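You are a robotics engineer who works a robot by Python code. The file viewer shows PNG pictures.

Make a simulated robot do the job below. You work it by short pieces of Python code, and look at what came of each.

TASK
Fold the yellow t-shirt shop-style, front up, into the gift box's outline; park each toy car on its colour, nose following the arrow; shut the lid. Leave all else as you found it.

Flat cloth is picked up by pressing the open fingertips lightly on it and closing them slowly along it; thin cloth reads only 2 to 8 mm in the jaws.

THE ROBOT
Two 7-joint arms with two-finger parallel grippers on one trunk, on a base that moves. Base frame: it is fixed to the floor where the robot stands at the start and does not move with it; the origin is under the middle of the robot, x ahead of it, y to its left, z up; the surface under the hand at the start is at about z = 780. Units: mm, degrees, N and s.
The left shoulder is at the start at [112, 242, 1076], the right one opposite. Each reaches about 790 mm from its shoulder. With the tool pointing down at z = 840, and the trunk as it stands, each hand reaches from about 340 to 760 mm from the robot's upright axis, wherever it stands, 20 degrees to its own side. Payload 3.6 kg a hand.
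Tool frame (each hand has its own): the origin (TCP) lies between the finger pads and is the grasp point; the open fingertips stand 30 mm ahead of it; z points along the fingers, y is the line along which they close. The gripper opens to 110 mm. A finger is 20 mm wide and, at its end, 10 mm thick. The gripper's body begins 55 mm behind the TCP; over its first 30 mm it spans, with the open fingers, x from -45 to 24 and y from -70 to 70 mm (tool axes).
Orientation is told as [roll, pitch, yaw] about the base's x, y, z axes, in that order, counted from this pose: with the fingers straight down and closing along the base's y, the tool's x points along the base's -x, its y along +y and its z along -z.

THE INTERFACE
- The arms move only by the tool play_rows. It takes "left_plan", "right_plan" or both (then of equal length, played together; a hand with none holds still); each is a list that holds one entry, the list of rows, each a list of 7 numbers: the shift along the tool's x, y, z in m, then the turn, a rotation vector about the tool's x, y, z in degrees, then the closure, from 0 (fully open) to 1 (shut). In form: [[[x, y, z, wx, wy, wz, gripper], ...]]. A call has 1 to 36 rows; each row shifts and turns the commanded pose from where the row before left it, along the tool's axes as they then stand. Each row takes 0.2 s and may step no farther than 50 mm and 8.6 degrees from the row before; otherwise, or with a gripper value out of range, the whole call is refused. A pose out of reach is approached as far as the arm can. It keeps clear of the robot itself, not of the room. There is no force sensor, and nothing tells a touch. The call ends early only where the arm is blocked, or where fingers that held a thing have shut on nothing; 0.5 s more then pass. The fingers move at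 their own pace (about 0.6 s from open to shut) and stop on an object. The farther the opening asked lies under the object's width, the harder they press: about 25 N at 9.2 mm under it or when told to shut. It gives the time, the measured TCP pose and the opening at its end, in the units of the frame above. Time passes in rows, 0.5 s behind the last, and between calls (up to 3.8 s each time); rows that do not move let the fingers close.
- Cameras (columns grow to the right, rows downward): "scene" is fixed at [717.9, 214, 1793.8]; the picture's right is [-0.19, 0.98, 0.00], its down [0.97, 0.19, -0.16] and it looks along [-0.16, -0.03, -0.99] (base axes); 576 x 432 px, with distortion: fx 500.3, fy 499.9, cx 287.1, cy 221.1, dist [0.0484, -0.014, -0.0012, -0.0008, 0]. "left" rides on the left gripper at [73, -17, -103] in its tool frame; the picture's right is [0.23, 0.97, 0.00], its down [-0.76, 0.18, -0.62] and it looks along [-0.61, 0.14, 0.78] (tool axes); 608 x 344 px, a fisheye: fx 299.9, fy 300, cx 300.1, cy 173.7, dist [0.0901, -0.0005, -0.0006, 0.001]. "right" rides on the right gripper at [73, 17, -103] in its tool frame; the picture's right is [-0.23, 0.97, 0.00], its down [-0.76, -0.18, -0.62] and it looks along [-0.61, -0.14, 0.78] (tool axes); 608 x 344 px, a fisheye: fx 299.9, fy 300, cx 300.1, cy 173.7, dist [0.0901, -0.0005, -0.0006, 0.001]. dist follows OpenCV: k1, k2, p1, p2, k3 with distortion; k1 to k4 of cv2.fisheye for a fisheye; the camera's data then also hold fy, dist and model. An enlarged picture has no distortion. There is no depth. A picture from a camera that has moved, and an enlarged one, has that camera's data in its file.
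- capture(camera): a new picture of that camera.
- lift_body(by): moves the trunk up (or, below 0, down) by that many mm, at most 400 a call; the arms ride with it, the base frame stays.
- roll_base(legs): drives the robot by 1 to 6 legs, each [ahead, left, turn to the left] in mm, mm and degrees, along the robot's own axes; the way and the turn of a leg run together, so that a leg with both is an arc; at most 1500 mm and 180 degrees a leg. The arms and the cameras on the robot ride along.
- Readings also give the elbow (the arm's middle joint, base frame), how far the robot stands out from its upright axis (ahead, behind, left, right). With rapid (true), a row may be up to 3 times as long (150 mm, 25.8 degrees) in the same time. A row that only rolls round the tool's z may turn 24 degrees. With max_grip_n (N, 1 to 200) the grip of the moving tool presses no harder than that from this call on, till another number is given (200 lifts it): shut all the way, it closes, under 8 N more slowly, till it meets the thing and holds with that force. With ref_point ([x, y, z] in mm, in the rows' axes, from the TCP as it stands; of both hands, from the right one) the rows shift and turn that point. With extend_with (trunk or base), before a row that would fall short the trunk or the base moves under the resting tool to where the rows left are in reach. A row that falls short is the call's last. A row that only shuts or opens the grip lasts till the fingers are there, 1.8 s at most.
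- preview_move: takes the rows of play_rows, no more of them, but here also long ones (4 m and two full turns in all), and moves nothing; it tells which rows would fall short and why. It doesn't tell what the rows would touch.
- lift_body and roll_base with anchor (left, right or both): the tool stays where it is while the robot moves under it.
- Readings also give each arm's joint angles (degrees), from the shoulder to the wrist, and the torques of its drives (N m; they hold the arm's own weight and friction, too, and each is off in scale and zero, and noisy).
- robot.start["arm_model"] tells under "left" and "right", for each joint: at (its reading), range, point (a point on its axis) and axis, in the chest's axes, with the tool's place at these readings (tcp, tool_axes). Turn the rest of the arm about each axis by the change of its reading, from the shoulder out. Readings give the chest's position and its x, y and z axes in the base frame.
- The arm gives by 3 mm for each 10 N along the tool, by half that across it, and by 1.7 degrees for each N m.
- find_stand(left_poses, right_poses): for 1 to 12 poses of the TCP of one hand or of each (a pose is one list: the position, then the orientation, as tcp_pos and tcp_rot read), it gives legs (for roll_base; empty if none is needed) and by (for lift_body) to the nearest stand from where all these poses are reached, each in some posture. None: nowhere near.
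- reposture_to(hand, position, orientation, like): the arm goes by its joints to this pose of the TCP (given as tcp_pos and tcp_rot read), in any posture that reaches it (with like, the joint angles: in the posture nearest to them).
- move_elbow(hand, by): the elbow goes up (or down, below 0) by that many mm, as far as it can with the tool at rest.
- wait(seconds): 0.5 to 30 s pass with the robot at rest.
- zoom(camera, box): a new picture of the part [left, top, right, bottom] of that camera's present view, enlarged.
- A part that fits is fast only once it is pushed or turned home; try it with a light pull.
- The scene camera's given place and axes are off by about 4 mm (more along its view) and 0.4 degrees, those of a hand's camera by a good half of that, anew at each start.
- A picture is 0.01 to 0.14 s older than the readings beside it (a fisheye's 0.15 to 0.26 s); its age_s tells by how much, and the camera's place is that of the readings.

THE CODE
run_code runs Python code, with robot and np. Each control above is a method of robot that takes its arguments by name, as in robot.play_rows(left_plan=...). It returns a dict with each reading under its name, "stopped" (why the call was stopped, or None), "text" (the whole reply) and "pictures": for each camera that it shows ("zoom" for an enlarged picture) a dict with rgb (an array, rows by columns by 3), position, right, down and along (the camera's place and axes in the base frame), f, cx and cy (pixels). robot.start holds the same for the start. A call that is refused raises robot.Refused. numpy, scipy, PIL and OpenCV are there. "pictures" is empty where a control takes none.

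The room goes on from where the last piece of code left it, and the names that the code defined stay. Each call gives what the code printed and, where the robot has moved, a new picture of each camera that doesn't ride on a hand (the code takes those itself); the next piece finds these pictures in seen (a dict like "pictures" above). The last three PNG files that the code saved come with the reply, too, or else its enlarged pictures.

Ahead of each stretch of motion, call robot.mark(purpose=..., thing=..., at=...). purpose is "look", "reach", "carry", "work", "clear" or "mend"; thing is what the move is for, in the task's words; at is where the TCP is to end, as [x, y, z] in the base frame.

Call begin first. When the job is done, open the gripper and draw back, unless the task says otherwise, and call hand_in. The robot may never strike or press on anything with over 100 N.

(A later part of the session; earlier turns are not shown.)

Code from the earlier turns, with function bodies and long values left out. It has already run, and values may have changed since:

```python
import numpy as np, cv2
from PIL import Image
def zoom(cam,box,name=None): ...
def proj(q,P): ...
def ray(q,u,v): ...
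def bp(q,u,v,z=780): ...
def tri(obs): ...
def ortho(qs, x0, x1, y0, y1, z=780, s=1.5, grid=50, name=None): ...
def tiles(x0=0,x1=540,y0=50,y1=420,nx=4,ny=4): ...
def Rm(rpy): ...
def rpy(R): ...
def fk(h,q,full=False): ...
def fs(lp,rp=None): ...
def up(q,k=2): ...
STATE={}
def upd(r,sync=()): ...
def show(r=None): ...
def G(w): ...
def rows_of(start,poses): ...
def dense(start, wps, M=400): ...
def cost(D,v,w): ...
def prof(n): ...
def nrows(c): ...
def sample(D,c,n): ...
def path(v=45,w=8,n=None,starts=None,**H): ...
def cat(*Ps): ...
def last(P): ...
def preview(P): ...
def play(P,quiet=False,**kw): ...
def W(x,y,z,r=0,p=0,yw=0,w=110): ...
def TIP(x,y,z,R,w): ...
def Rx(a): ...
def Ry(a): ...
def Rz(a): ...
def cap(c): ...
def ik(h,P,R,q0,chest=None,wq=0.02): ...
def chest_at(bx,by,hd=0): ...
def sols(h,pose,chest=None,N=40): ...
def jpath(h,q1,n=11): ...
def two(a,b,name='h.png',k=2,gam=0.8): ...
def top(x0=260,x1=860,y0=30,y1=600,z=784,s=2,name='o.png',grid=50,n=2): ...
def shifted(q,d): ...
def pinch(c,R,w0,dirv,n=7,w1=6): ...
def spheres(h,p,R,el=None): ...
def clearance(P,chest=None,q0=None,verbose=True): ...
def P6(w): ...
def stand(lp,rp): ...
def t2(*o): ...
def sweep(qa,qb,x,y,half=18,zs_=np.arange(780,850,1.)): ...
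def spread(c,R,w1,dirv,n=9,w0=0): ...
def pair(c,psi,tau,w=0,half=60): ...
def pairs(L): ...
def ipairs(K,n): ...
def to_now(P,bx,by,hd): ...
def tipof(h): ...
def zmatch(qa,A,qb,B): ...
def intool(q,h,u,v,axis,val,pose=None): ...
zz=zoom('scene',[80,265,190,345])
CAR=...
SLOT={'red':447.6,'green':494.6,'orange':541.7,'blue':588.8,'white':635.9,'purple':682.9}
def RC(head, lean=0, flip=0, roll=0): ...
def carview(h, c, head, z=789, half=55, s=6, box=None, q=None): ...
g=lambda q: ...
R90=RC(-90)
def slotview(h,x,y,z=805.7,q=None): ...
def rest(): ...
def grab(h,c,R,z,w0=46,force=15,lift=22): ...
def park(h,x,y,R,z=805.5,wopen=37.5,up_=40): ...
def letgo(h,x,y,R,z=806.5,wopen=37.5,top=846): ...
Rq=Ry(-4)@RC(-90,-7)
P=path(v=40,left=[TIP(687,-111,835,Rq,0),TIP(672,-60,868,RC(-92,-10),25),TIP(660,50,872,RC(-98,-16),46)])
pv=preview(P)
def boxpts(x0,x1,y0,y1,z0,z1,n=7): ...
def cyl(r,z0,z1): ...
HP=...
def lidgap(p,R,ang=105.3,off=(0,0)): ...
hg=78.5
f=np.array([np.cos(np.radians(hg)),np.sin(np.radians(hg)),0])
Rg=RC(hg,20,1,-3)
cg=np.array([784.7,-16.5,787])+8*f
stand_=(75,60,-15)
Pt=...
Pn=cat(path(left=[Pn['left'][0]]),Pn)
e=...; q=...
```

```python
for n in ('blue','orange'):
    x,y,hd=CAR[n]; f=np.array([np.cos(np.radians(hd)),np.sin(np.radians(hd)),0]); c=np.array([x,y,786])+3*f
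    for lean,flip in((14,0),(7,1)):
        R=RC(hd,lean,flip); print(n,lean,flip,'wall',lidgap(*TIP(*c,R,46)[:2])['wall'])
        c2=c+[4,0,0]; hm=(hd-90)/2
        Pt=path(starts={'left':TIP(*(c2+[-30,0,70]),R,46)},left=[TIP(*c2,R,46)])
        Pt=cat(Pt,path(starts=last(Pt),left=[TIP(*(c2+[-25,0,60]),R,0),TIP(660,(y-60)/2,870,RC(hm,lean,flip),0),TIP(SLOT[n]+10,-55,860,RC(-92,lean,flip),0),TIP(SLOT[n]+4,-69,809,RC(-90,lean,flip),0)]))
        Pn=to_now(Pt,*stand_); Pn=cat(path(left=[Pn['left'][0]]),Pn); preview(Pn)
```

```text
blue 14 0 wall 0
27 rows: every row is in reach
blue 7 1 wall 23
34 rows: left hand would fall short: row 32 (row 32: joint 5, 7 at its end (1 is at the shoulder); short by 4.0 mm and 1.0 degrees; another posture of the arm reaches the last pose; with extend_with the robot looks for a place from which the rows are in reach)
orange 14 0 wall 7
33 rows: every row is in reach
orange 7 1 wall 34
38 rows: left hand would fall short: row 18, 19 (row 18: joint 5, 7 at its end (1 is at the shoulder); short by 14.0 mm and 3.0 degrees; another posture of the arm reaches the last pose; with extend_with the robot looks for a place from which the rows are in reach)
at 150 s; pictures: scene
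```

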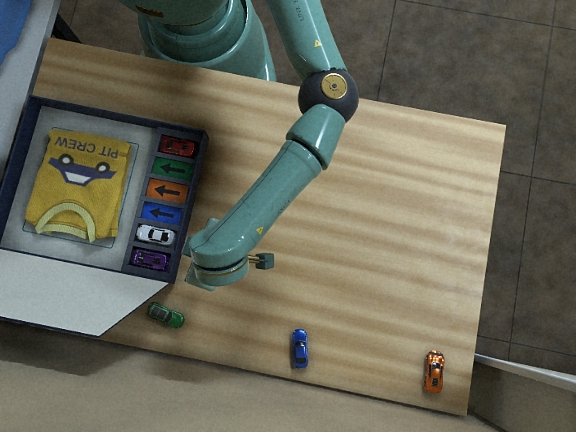

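```python
robot.mark(purpose='reach',thing='green toy car',at=[785,25,850])
r=robot.roll_base(legs=[[27.6,253.1,-10.4]]); upd(r,('left','right')); show(r)
Rg=RC(hg,19,1,-4); f=np.array([np.cos(np.radians(hg)),np.sin(np.radians(hg)),0]); cg=np.array([784.7,-16.5,787])+8*f+[4,0,0]
P=path(v=36,left=[TIP(*(cg+[-10,85,62]),Rg,50),TIP(*(cg+[-3,28,36]),Rg,50)])
pv=preview(P)
if 'every row' in pv['text']:
    play(P); rest()
    b,qb=carview('left',(788.7,-16.5),hg,box=[170,20,440,240]); Image.fromarray(b).save('a.png')
    Image.fromarray((255*(up(qb[0])/255.)**0.7).astype(np.uint8)).save('b.png')
```

```text
left [763.2, 189.1, 900.7] [0.0, -16.1, -108.1] w 46.8 err [0. 0. 0.] 
   q [101.0, 42.8, -81.5, 65.9, 134.6, -107.8, -36.0] tq [22.93, 1.96, 4.66, 1.2, 0.3, 0.29, 0.06] el [531.9, 390.0, 1065.8]
right [327.9, -341.9, 979.0] [0.1, 0.0, -55.1] w 98.8 err [0. 0. 0.] 
   q [143.8, 83.2, -108.5, 138.9, -114.9, 124.0, -126.2] tq [6.15, -5.9, 4.89, -1.68, 0.07, 0.09, 0.02] el [98.1, -510.9, 1111.1]
base [74.9, 61.0, -14.6] chest [165.0, 39.1, 1082.9] t 151.8
7 rows: every row is in reach
left [787.6, 28.5, 851.6] [4.2, -18.7, -102.9] w 49.6 err [ 0.3 -0.8  0.3] 
   q [96.1, 19.0, -79.5, 47.4, 120.7, -92.3, -34.1] tq [25.23, 1.9, 3.62, 2.0, 0.12, 0.42, 0.1] el [555.1, 264.0, 1037.1]
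right [327.7, -342.4, 978.9] [0.1, 0.0, -55.1] w 98.8 err [-0.2 -0.5 -0.1] 
   q [143.8, 83.2, -108.5, 139.0, -114.9, 124.0, -126.2] tq [6.02, -5.11, 4.85, -1.75, 0.11, 0.01, -0.03] el [98.1, -510.9, 1111.1]
base [74.9, 61.0, -14.6] chest [164.8, 38.5, 1082.9] t 153.5
at 154 s; pictures: scene, a.png, b.png
```

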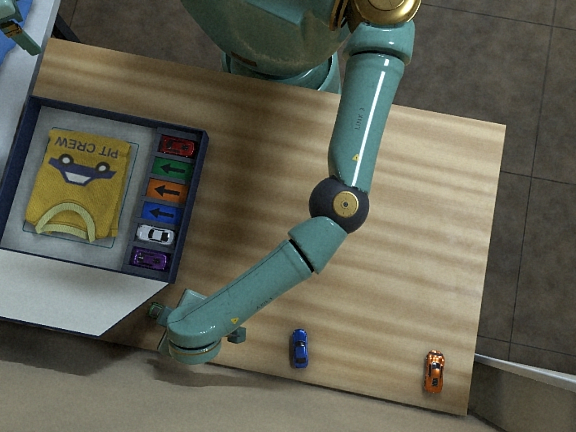

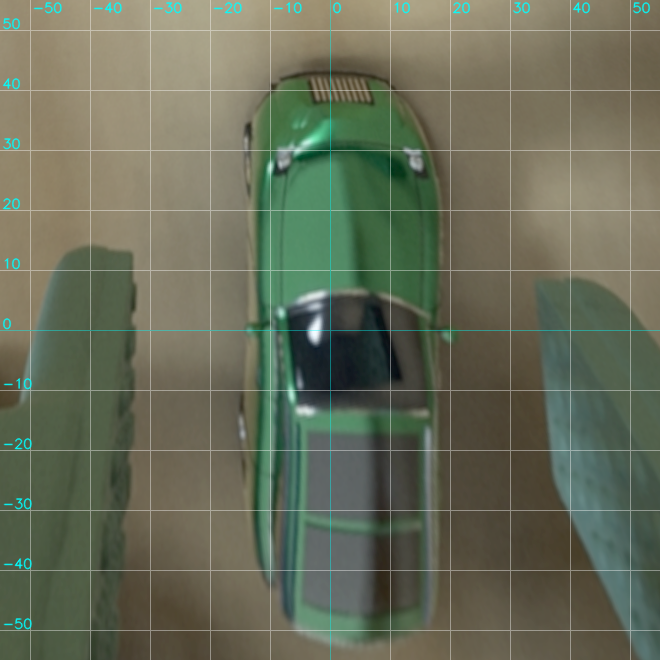

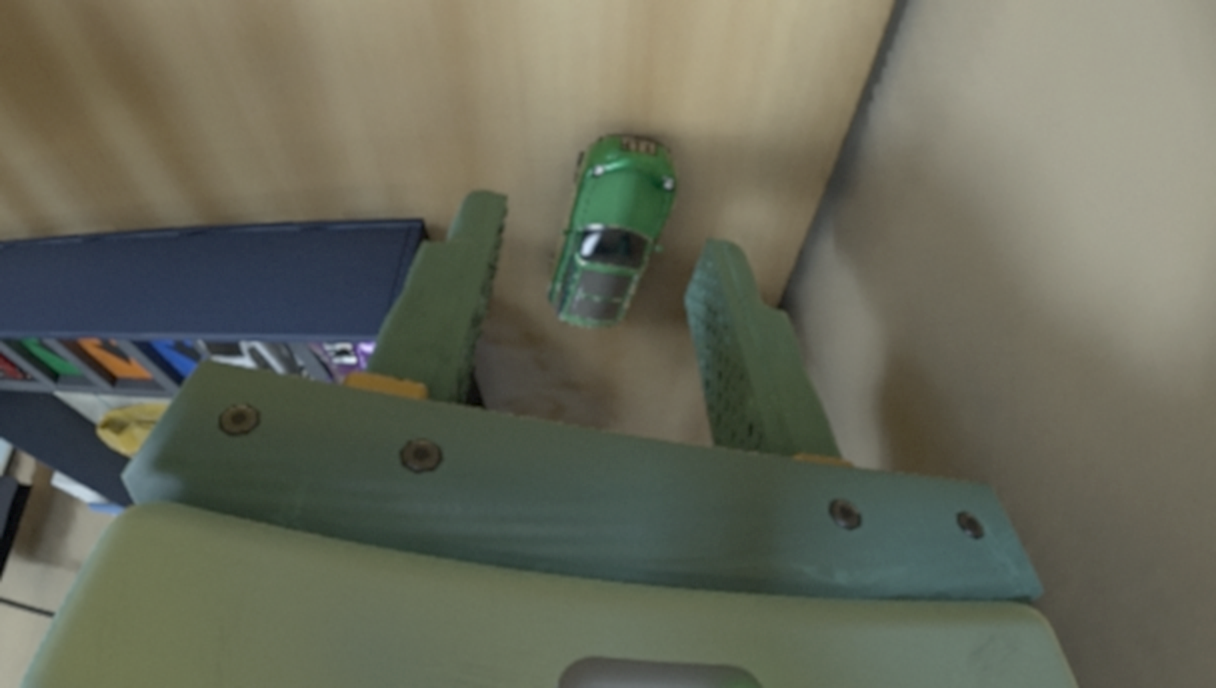

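```python
cg=np.array([793,-10,787.3])
robot.mark(purpose='reach',thing='green toy car',at=[792,0,816])
P=path(v=15,left=[TIP(*(cg+[0,8,16]),Rg,46),TIP(*cg,Rg,42)]); P=cat(P,{'left':[(P['left'][-1][0],Rg,1.0)]})
r=play(P,max_grip_n=18)
if not r['stopped']:
    robot.mark(purpose='carry',thing='green toy car',at=[790,22,836])
    r=play({'left':[TIP(*(cg+d),Rg,0) for d in((0,1,3),(0,6,10),(-1,14,17),(-2,20,20))]}); rest()
    b,qb=carview('left',(cg[0]-2,cg[1]+20),hg,z=783.5+20,box=[170,20,440,240]); Image.fromarray(b).save('a.png')
    Image.fromarray((255*(up(qb[1])/255.)**0.7).astype(np.uint8)).save('b.png')
```

```text
left [792.7, -0.6, 815.9] [4.0, -18.8, -103.0] w 32.0 err [-0.3 -0.6  0.3] 
   q [93.7, 9.5, -78.4, 32.5, 118.0, -89.1, -41.8] tq [25.43, 0.19, 2.05, 1.72, -0.06, 0.33, 0.12] el [546.9, 213.1, 1023.0]
right [327.4, -342.4, 978.9] [0.1, 0.1, -55.1] w 98.8 err [-0.5 -0.5 -0.1] 
   q [143.8, 83.2, -108.5, 138.9, -114.9, 124.0, -126.2] tq [6.4, -5.53, 4.86, -1.63, 0.09, 0.04, -0.02] el [98.1, -510.9, 1111.1]
base [74.9, 61.0, -14.6] chest [164.5, 38.6, 1082.9] t 156.3
left [790.4, 19.3, 835.7] [4.1, -18.7, -103.0] w 32.0 err [-0.6 -0.7  0.1] 
   q [95.7, 16.0, -81.5, 42.4, 121.1, -89.7, -37.5] tq [25.59, 0.26, 3.53, 1.57, 0.35, 0.26, 0.05] el [553.0, 246.9, 1033.0]
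right [327.5, -342.2, 979.0] [0.1, 0.1, -55.1] w 98.8 err [-0.4 -0.3  0. ] 
   q [143.8, 83.2, -108.5, 138.9, -114.9, 124.0, -126.2] tq [6.07, -6.03, 4.8, -1.64, 0.07, 0.05, 0.0] el [98.1, -510.9, 1111.1]
base [74.9, 61.0, -14.6] chest [164.6, 38.8, 1083.0] t 157.5
at 158 s; pictures: scene, a.png, b.png
```

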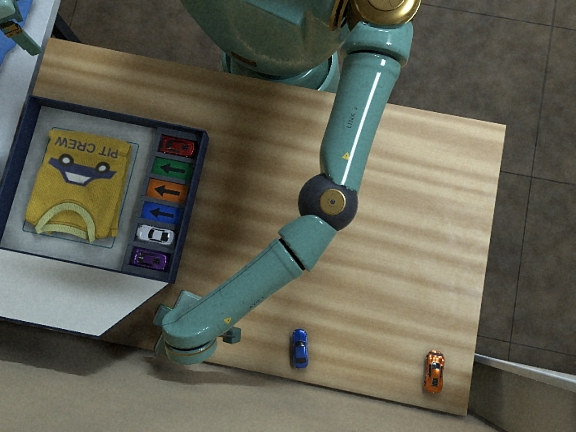

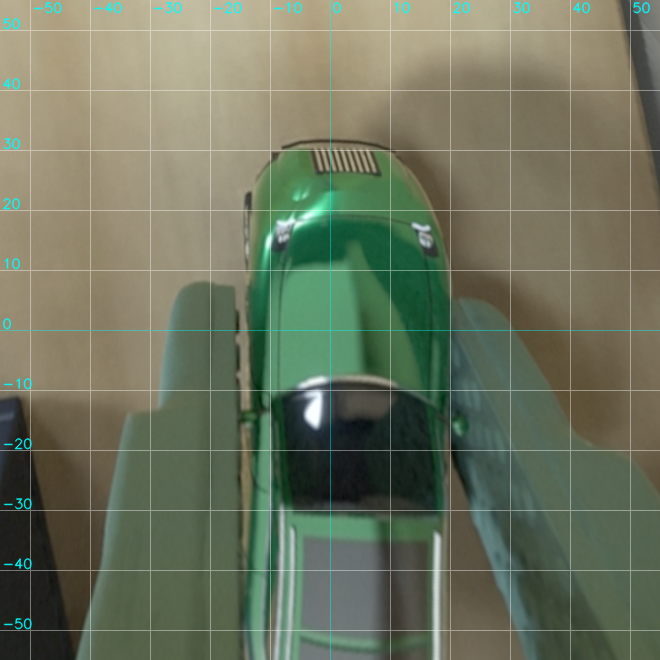

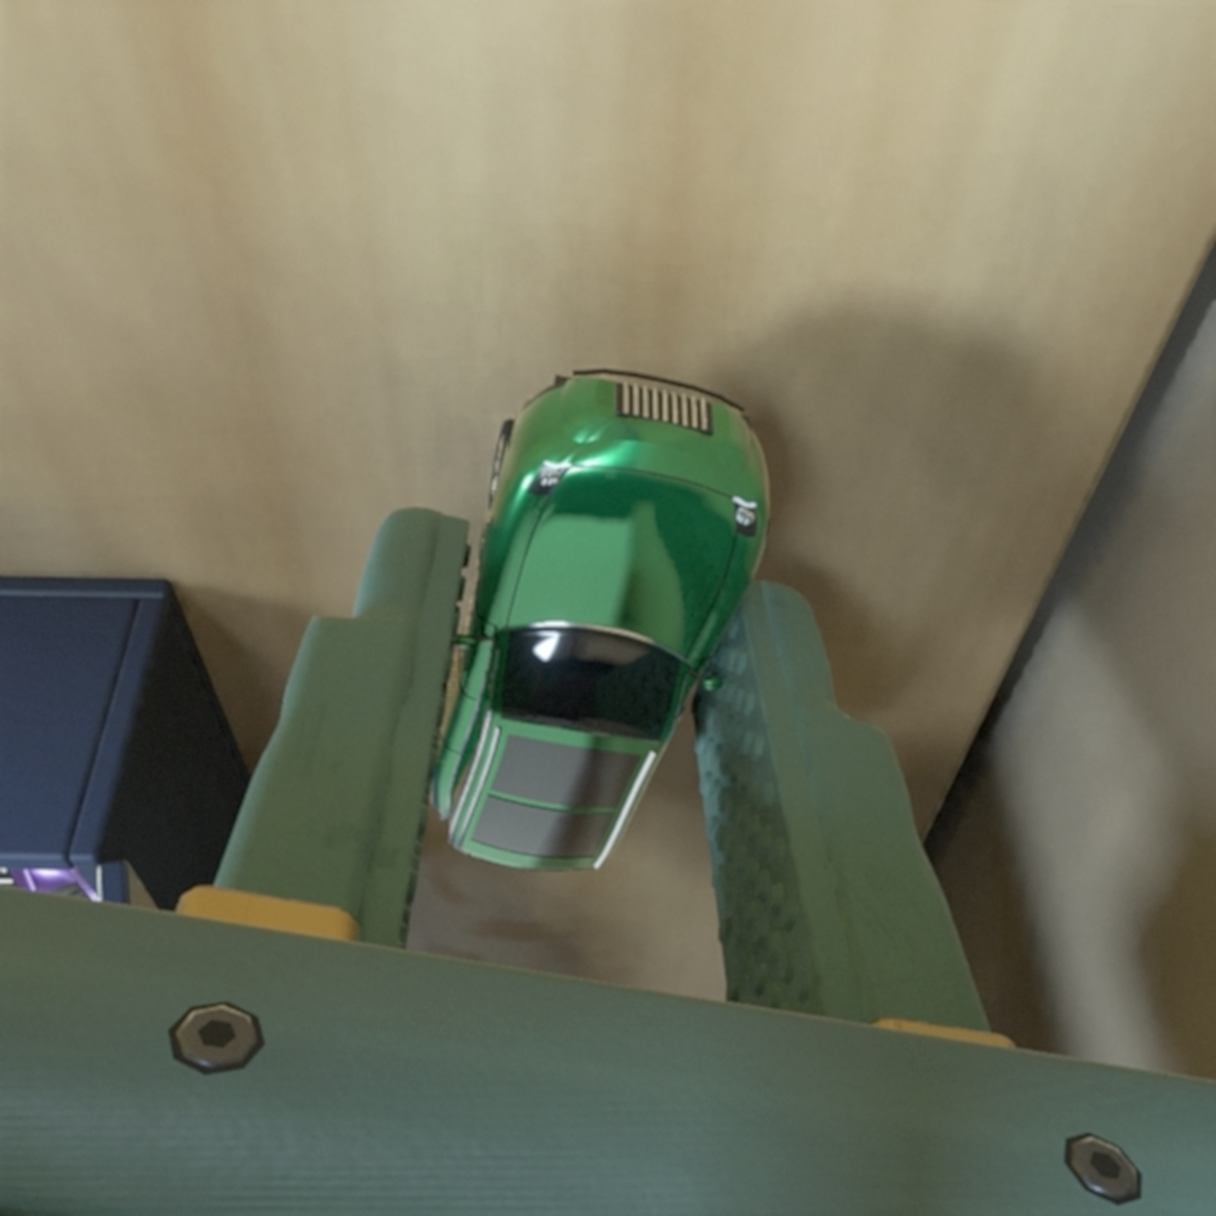

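```python
robot.mark(purpose='carry',thing='green toy car',at=[501,-87,852])
Rg2=RC(-90,19,1)
P=path(v=38,left=[TIP(765,65,838,RC(72,19,1,-3),0),TIP(690,95,862,RC(42,19,1),0),TIP(600,65,868,RC(-10,19,1),0),TIP(525,-15,866,RC(-62,19,1),0),TIP(502,-72,856,RC(-88,19,1),0),TIP(501,-77,824,Rg2,0)])
gaps=[lidgap(w[0],w[1],off=(6.7,0)) for w in P['left']]; print([min(v for k,v in g.items() if k!='wall') for g in gaps],[g['wall'] for g in gaps])
clearance(P); pv=preview(P)
if 'every row' in pv['text']:
    play(P); rest()
    a,qa=slotview('left',501,-69,z=805); b,_=slotview('left',501,-69,z=820.5,q=qa)
    Image.fromarray(np.hstack([a,b])).save('a.png')
    zs=zoom('scene',[125,130,225,205]); Image.fromarray((255*(up(zs)/255.)**0.6).astype(np.uint8)).save('b.png')
```

```text
[26, 51, 63, 72, 72, 75, 78, 82, 78, 76, 78, 79, 57, 47, 52, 58, 76, 95, 115, 136, 158, 177, 185, 183, 181] [16, 25, 36, 43, 51, 58, 66, 70, 76, 83, 92, 103, 112, 124, 138, 155, 175, 195, 218, 241, 266, 289, 302, 307, 308]
clearance [495, 510, 508, 502, 494, 485, 475, 465, 450, 430, 410, 390, 371, 350, 327, 305, 283, 256, 230, 204, 176, 148, 127, 119, 119] {'left': array([  90.,   -5.,  -82.,   82.,  145., -156., -102.]), 'right': array([ 144.,   83., -109.,  139., -115.,  124., -126.])}
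25 rows: every row is in reach
left [500.3, -87.3, 851.6] [0.2, -19.2, 89.8] w 32.0 err [-0.7 -0.5 -0.8] 
   q [97.3, -4.5, -90.2, 81.7, 139.2, -138.4, -115.9] tq [20.39, 0.07, 4.98, 1.63, 0.01, -0.03, 0.13] el [526.0, 138.9, 1039.0]
right [327.3, -342.8, 979.3] [0.1, 0.1, -55.1] w 98.8 err [-0.6 -0.9  0.3] 
   q [143.6, 83.2, -108.6, 138.9, -115.0, 123.8, -126.1] tq [6.2, -5.12, 4.79, -1.61, 0.09, 0.0, -0.02] el [98.2, -510.0, 1112.0]
base [74.9, 61.0, -14.6] chest [164.4, 38.7, 1083.8] t 163.4
at 164 s; pictures: scene, a.png, b.png
```

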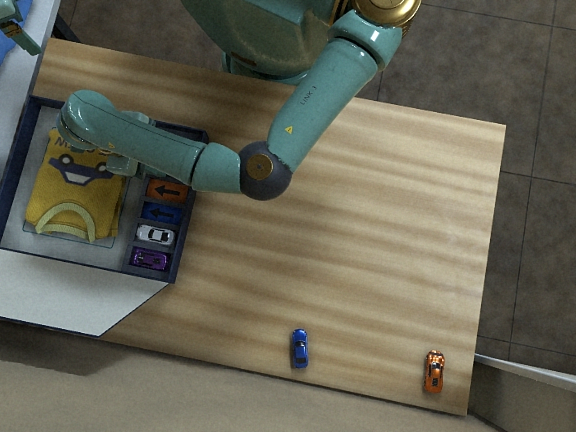

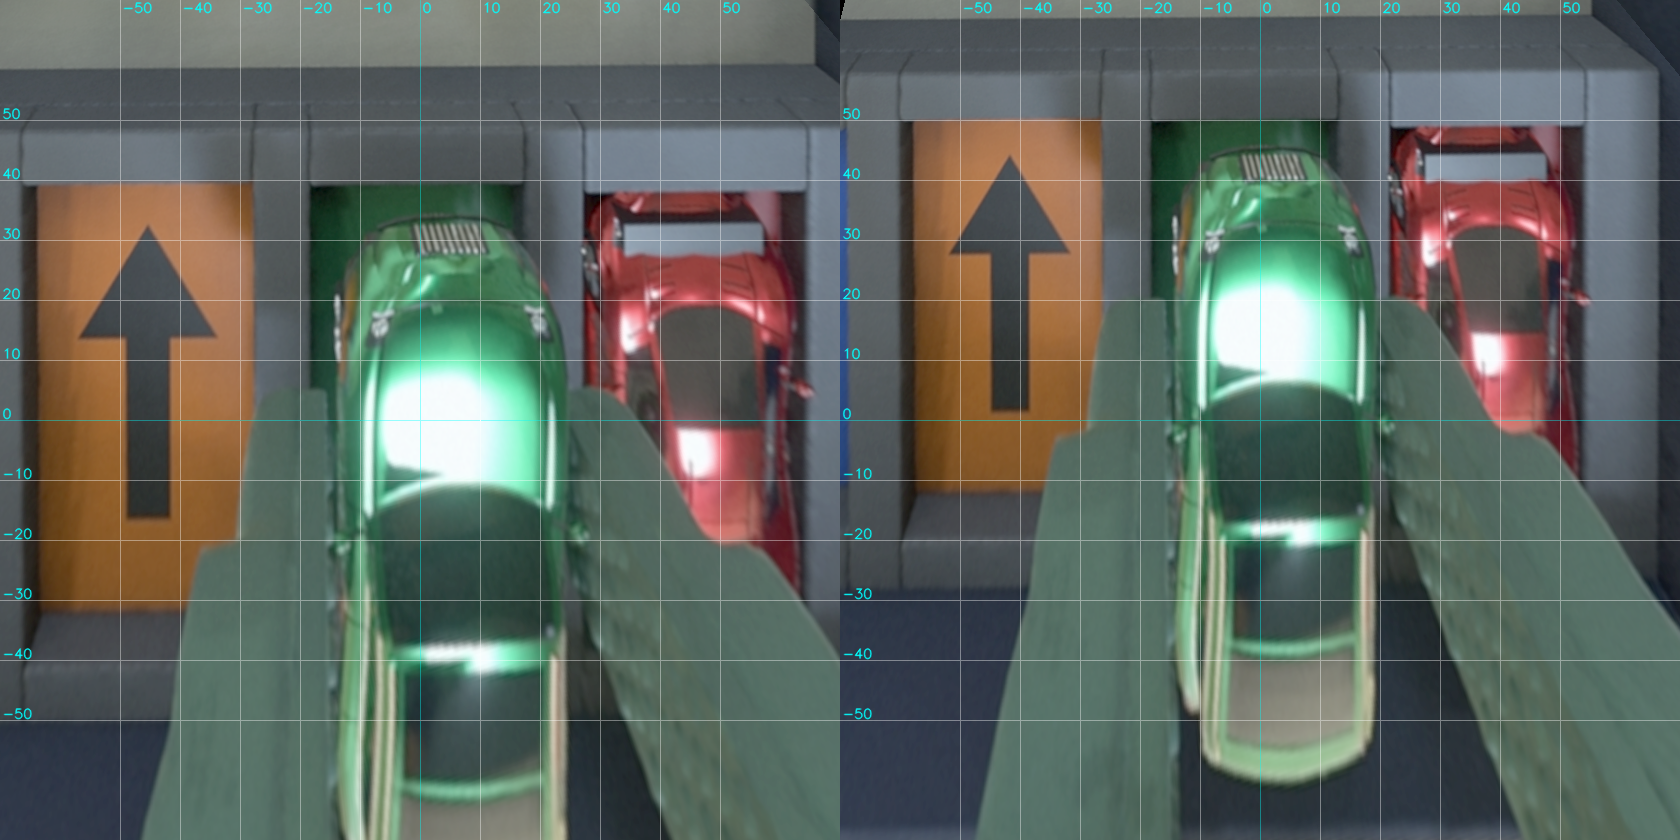

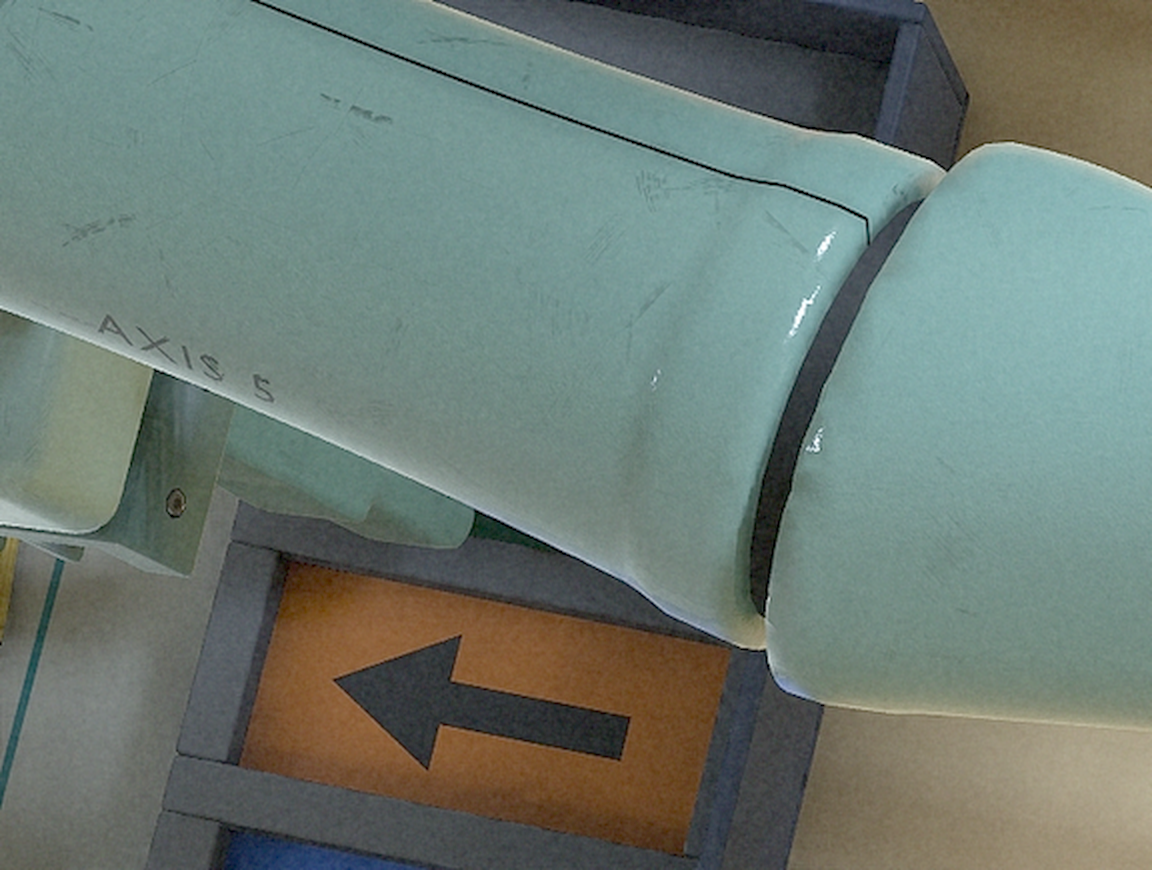

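```python
q=[cap('left'),zoom('left',[150,0,460,240])]
print(tipof('left'),STATE['left_tcp_pos'])
ims=[slotview('left',501,-69,z,q)[0] for z in (802,820.5)]
Image.fromarray(np.hstack(ims)).save('a.png')
Image.fromarray(q[1]['rgb']).save('b.png')
zs=zoom('scene',[110,110,230,215]); Image.fromarray(zs['rgb']).save('c.png')
```

```text
[501. -77. 824.] [500.8, -87.7, 851.9]
at 164 s; pictures: a.png, b.png, c.png
```

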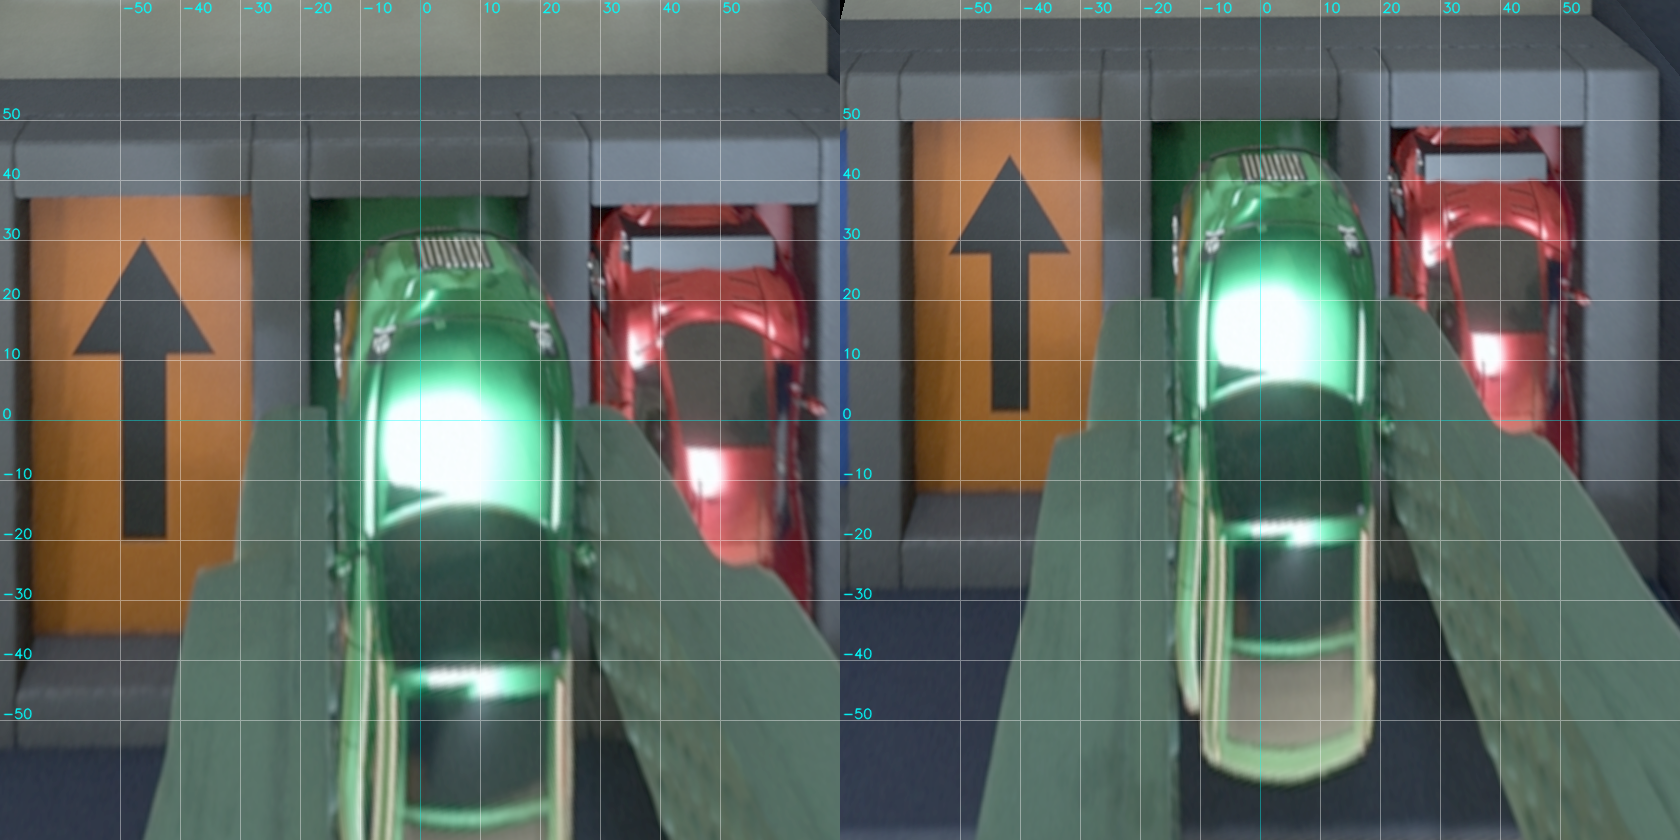

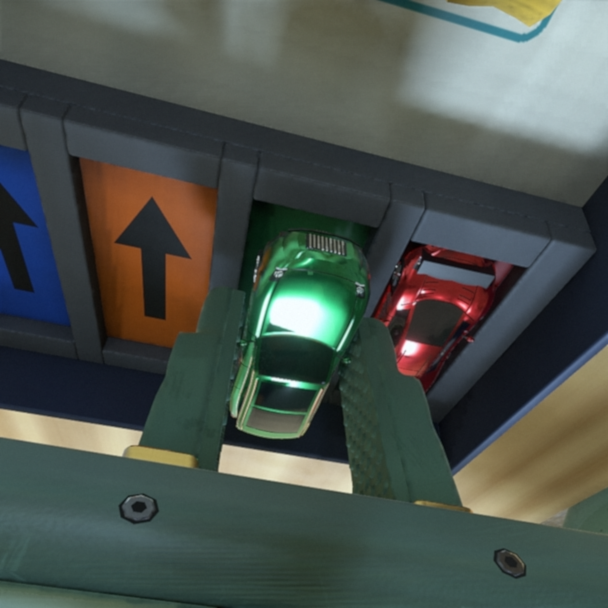

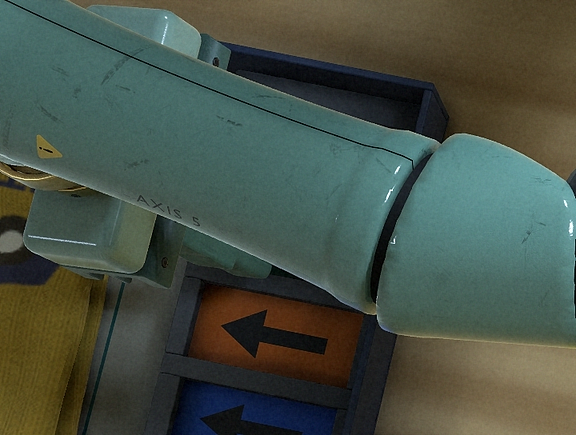

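```python
qr=cap('right'); print(qr['position'],qr['along'],proj(qr,np.array([501.,-69,820])))
Image.fromarray(qr['rgb']).resize((1216,688)).save('a.png')
print(q[1]['position'],q[0]['position'])
qq=zoom('left',[260,50,370,190]); Image.fromarray(qq['rgb']).save('b.png')
```

```text
[ 299.8 -273.2 1082.7] [ 0.2321 -0.5776 -0.7827] [ 598.14450198 -114.79999868]
[ 517.9 -192.6  926.3] [ 517.9 -192.6  926.3]
at 164 s; pictures: a.png, b.png
```

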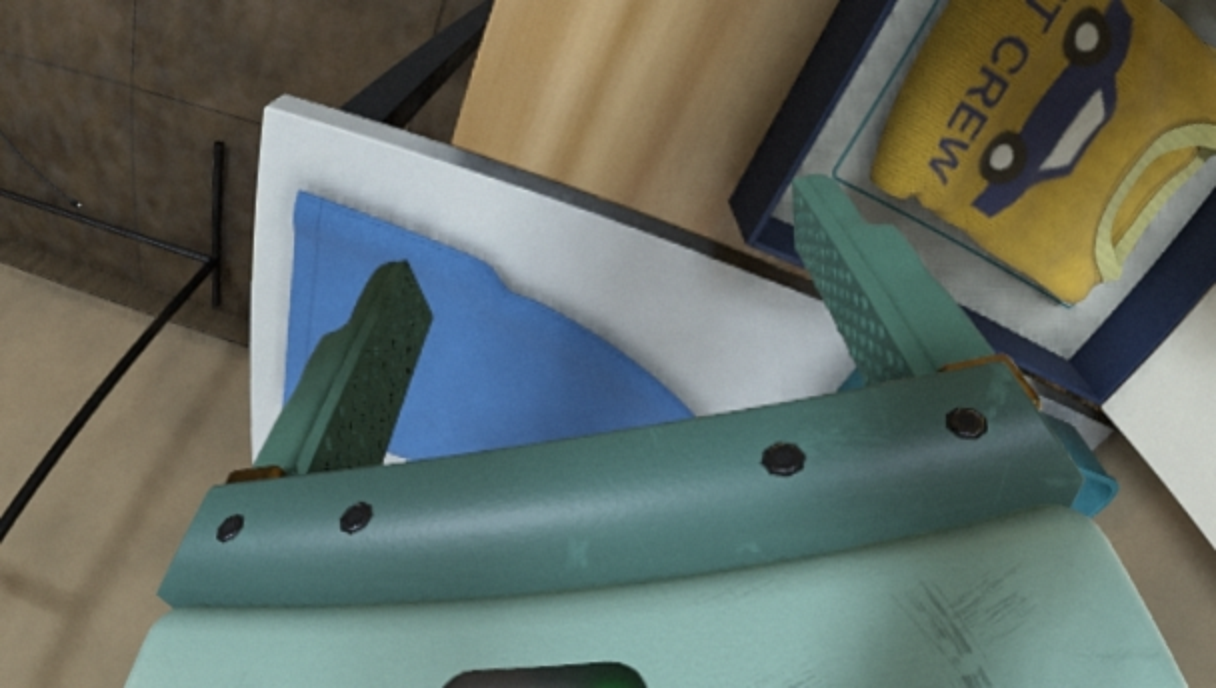

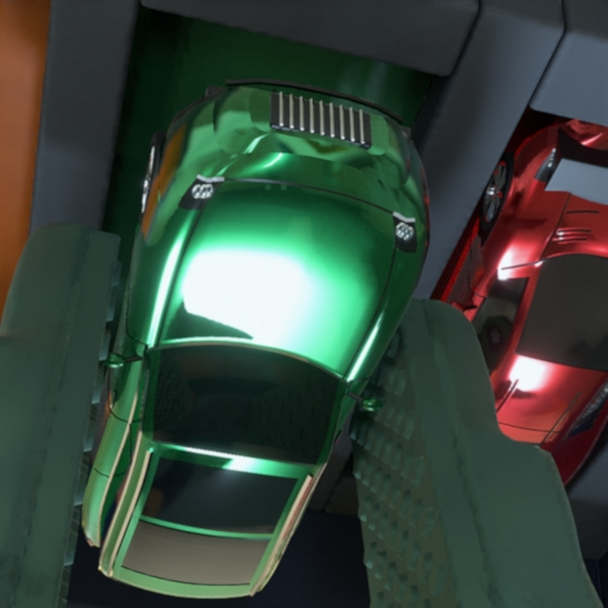

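```python
qq=zoom('left',[330,90,430,210]); Image.fromarray((255*(qq['rgb']/255.)**0.7).astype(np.uint8)).save('a.png')
qq2=zoom('left',[270,95,345,170]); Image.fromarray((255*(qq2['rgb']/255.)**0.6).astype(np.uint8)).save('b.png')
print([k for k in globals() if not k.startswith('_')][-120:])
```

```text
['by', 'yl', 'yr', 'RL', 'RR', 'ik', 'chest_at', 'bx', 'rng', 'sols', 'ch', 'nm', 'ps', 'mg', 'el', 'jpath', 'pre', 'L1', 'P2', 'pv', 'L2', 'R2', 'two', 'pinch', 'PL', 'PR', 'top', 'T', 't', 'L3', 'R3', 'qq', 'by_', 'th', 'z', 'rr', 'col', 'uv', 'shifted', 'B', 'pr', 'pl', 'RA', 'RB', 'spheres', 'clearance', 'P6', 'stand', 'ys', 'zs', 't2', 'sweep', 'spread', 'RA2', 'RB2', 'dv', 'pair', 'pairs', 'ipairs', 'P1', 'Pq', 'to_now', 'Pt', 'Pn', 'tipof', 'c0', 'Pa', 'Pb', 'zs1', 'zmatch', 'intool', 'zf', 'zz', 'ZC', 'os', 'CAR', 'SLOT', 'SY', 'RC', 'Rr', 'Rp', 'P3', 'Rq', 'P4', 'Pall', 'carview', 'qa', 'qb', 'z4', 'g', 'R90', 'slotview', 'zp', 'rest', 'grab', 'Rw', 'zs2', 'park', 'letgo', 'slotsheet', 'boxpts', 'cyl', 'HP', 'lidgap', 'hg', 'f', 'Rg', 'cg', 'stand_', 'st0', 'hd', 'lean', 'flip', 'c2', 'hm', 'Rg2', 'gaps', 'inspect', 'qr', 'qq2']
at 164 s; pictures: a.png, b.png
```

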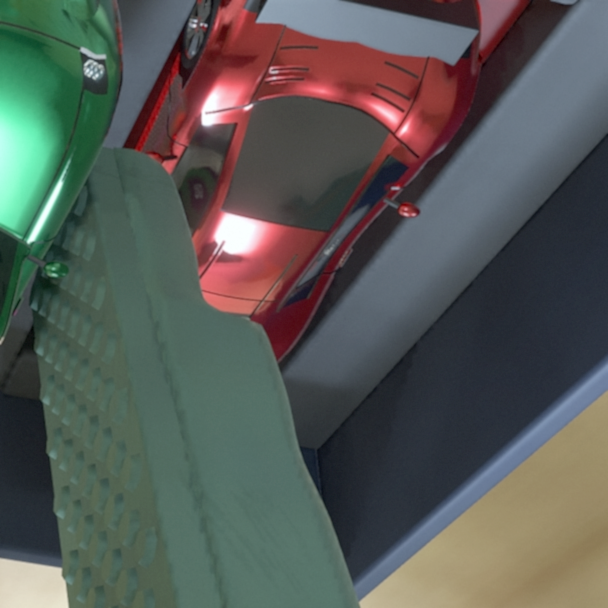

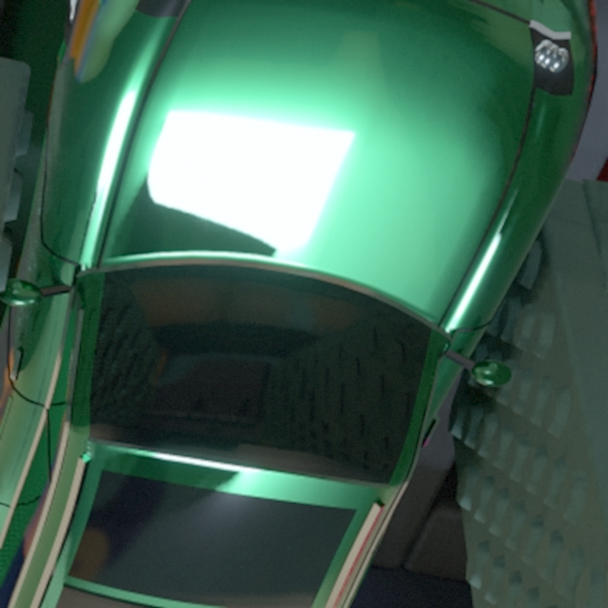

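```python
def isq(v): return isinstance(v,dict) and 'rgb' in v
for k,v in list(globals().items()):
    L=[v] if isq(v) else (list(v) if isinstance(v,(list,tuple)) and len(v) and all(isq(e) for e in v) else [])
    for i,e in enumerate(L):
        uv=proj(e,np.array([790.,-18,790])); H,Wd=e['rgb'].shape[:2]
        if 0<uv[0]<Wd and 0<uv[1]<H: print(k,i,np.round(e['position']),round(float(e['f'])),np.round(uv))
print(cg,hg,Rg)
```

```text
p 0 [ 718.  214. 1794.] 500 [164. 318.]
T0 6 [ 718.  214. 1794.] 2055 [130. 368.]
S0 0 [ 718.  214. 1794.] 500 [164. 318.]
L0 0 [ 334.  401. 1035.] 300 [ 15. 241.]
R0 0 [ 273.  -27. 1069.] 300 [367. 292.]
L1 0 [314. 494. 999.] 300 [465. 336.]
T 0 [ 718.  214. 1794.] 500 [164. 318.]
zz 0 [ 718.  214. 1794.] 2651 [438. 286.]
qb 0 [790. 122. 909.] 300 [299. 131.]
qb 1 [790. 122. 909.] 597 [289. 322.]
[793.  -10.  787.3] 78.5 [[ 2.10760652e-01  9.77537657e-01 -2.75895792e-04]
 [ 9.22009268e-01 -1.98882284e-01 -3.32181797e-01]
 [-3.24775087e-01  6.97564737e-02 -9.43215340e-01]]
at 164 s; pictures: none, as the robot has not moved
```

```python
Image.fromarray((255*(qb[1]['rgb']/255.)**0.7).astype(np.uint8)).save('a.png')
ims=[carview('left',(793,-10),78.5,z,half=60,s=6,q=qb)[0] for z in (781.5,785)]
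Image.fromarray(np.hstack(ims)).save('b.png')
Image.fromarray(carview('left',(784.7,-16.5),78.5,790,half=60,s=6,q=[zz])[0]).save('c.png')
print(qb[1]['position'],qb[1]['along'])
```

```text
[789.9 122.3 909.3] [ 0.0072 -0.8451 -0.5347]
at 164 s; pictures: a.png, b.png, c.png
```

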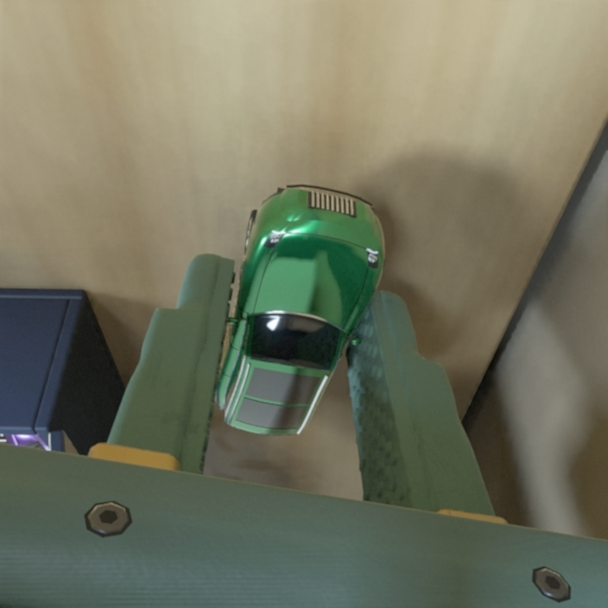

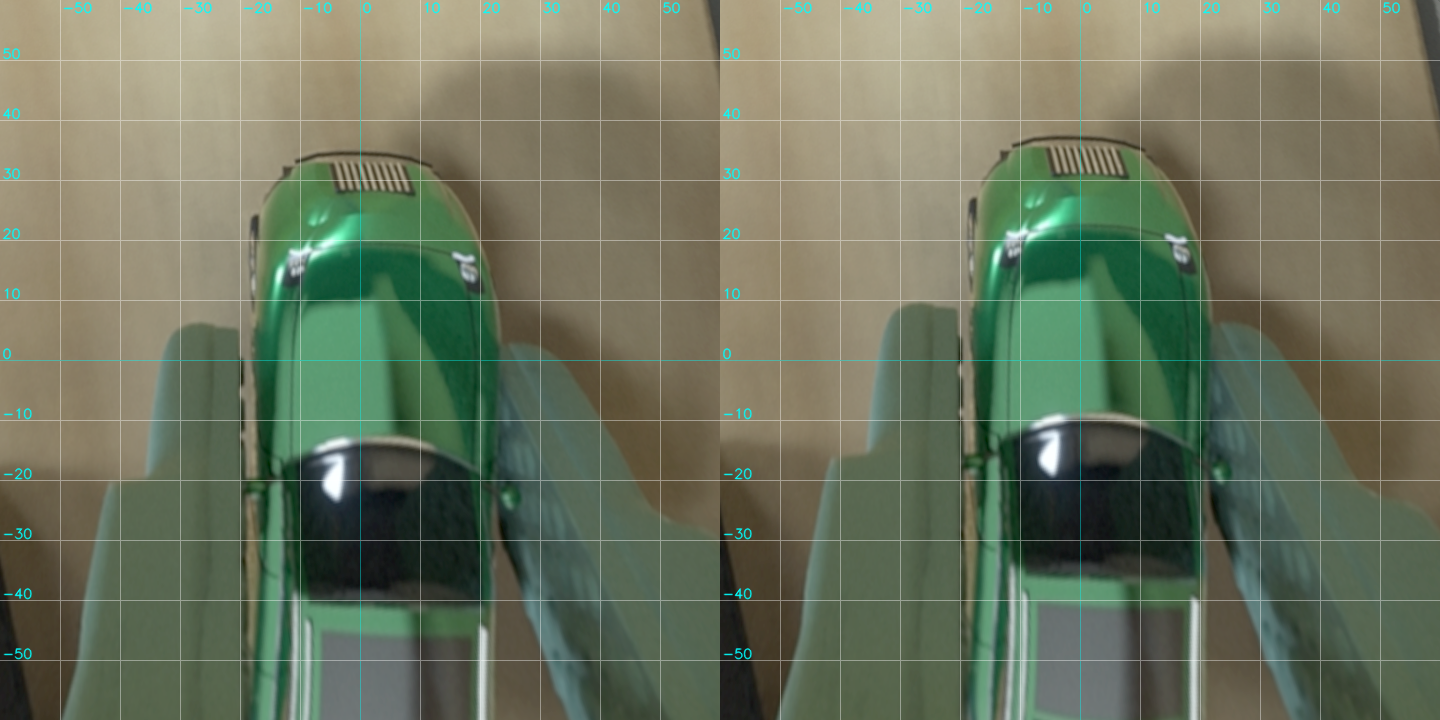

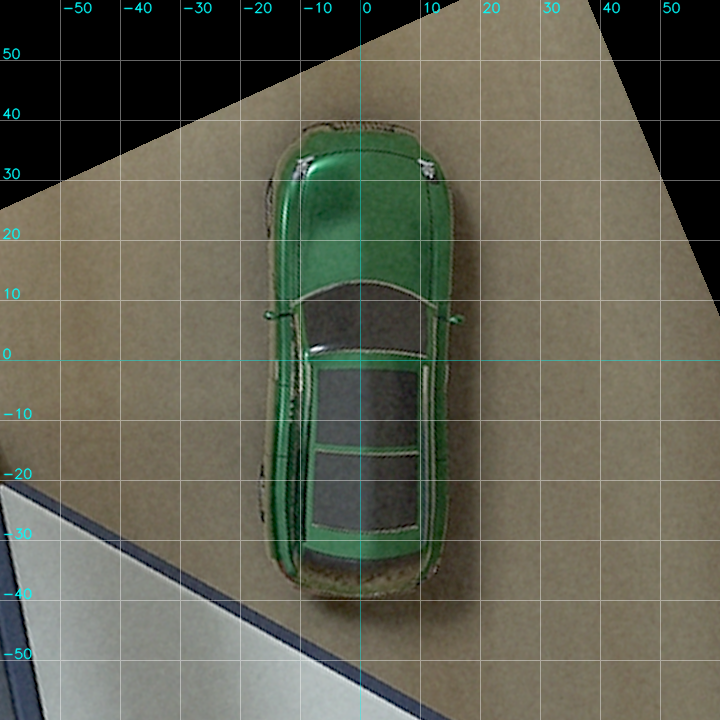

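```python
qn=zoom('left',[262,62,372,192])
def pv_(qs,c,head,z,s=14,hx=24,y0=-42,y1=50):
    A,B=np.meshgrid(np.arange(-hx*s,hx*s)/s,y1-np.arange((y1-y0)*s)/s)
    f=np.array([np.cos(np.radians(head)),np.sin(np.radians(head))]); rgt=np.array([f[1],-f[0]])
    P=np.stack([c[0]+B*f[0]+A*rgt[0],c[1]+B*f[1]+A*rgt[1],z+0*A],-1)
    uv=proj(qs,P).astype(np.float32); im=cv2.remap(np.ascontiguousarray(qs['rgb']),uv[...,0],uv[...,1],cv2.INTER_CUBIC)
    return (255*(im/255.)**0.65).astype(np.uint8),P
V1,P1_=pv_(zz,(784.7,-16.5),78.5,790,s=14,y0=-42,y1=44)
V2,P2_=pv_(qn,(499,-69),-90,820.5,s=14,y0=-62,y1=50)
V3,P3_=pv_(qb[1],(793,-10),78.5,785,s=14,hx=28,y0=-62,y1=42)
Image.fromarray(V1).save('a.png');Image.fromarray(V2).save('b.png');Image.fromarray(V3).save('c.png')
```

```text
at 164 s; pictures: a.png, b.png, c.png
```

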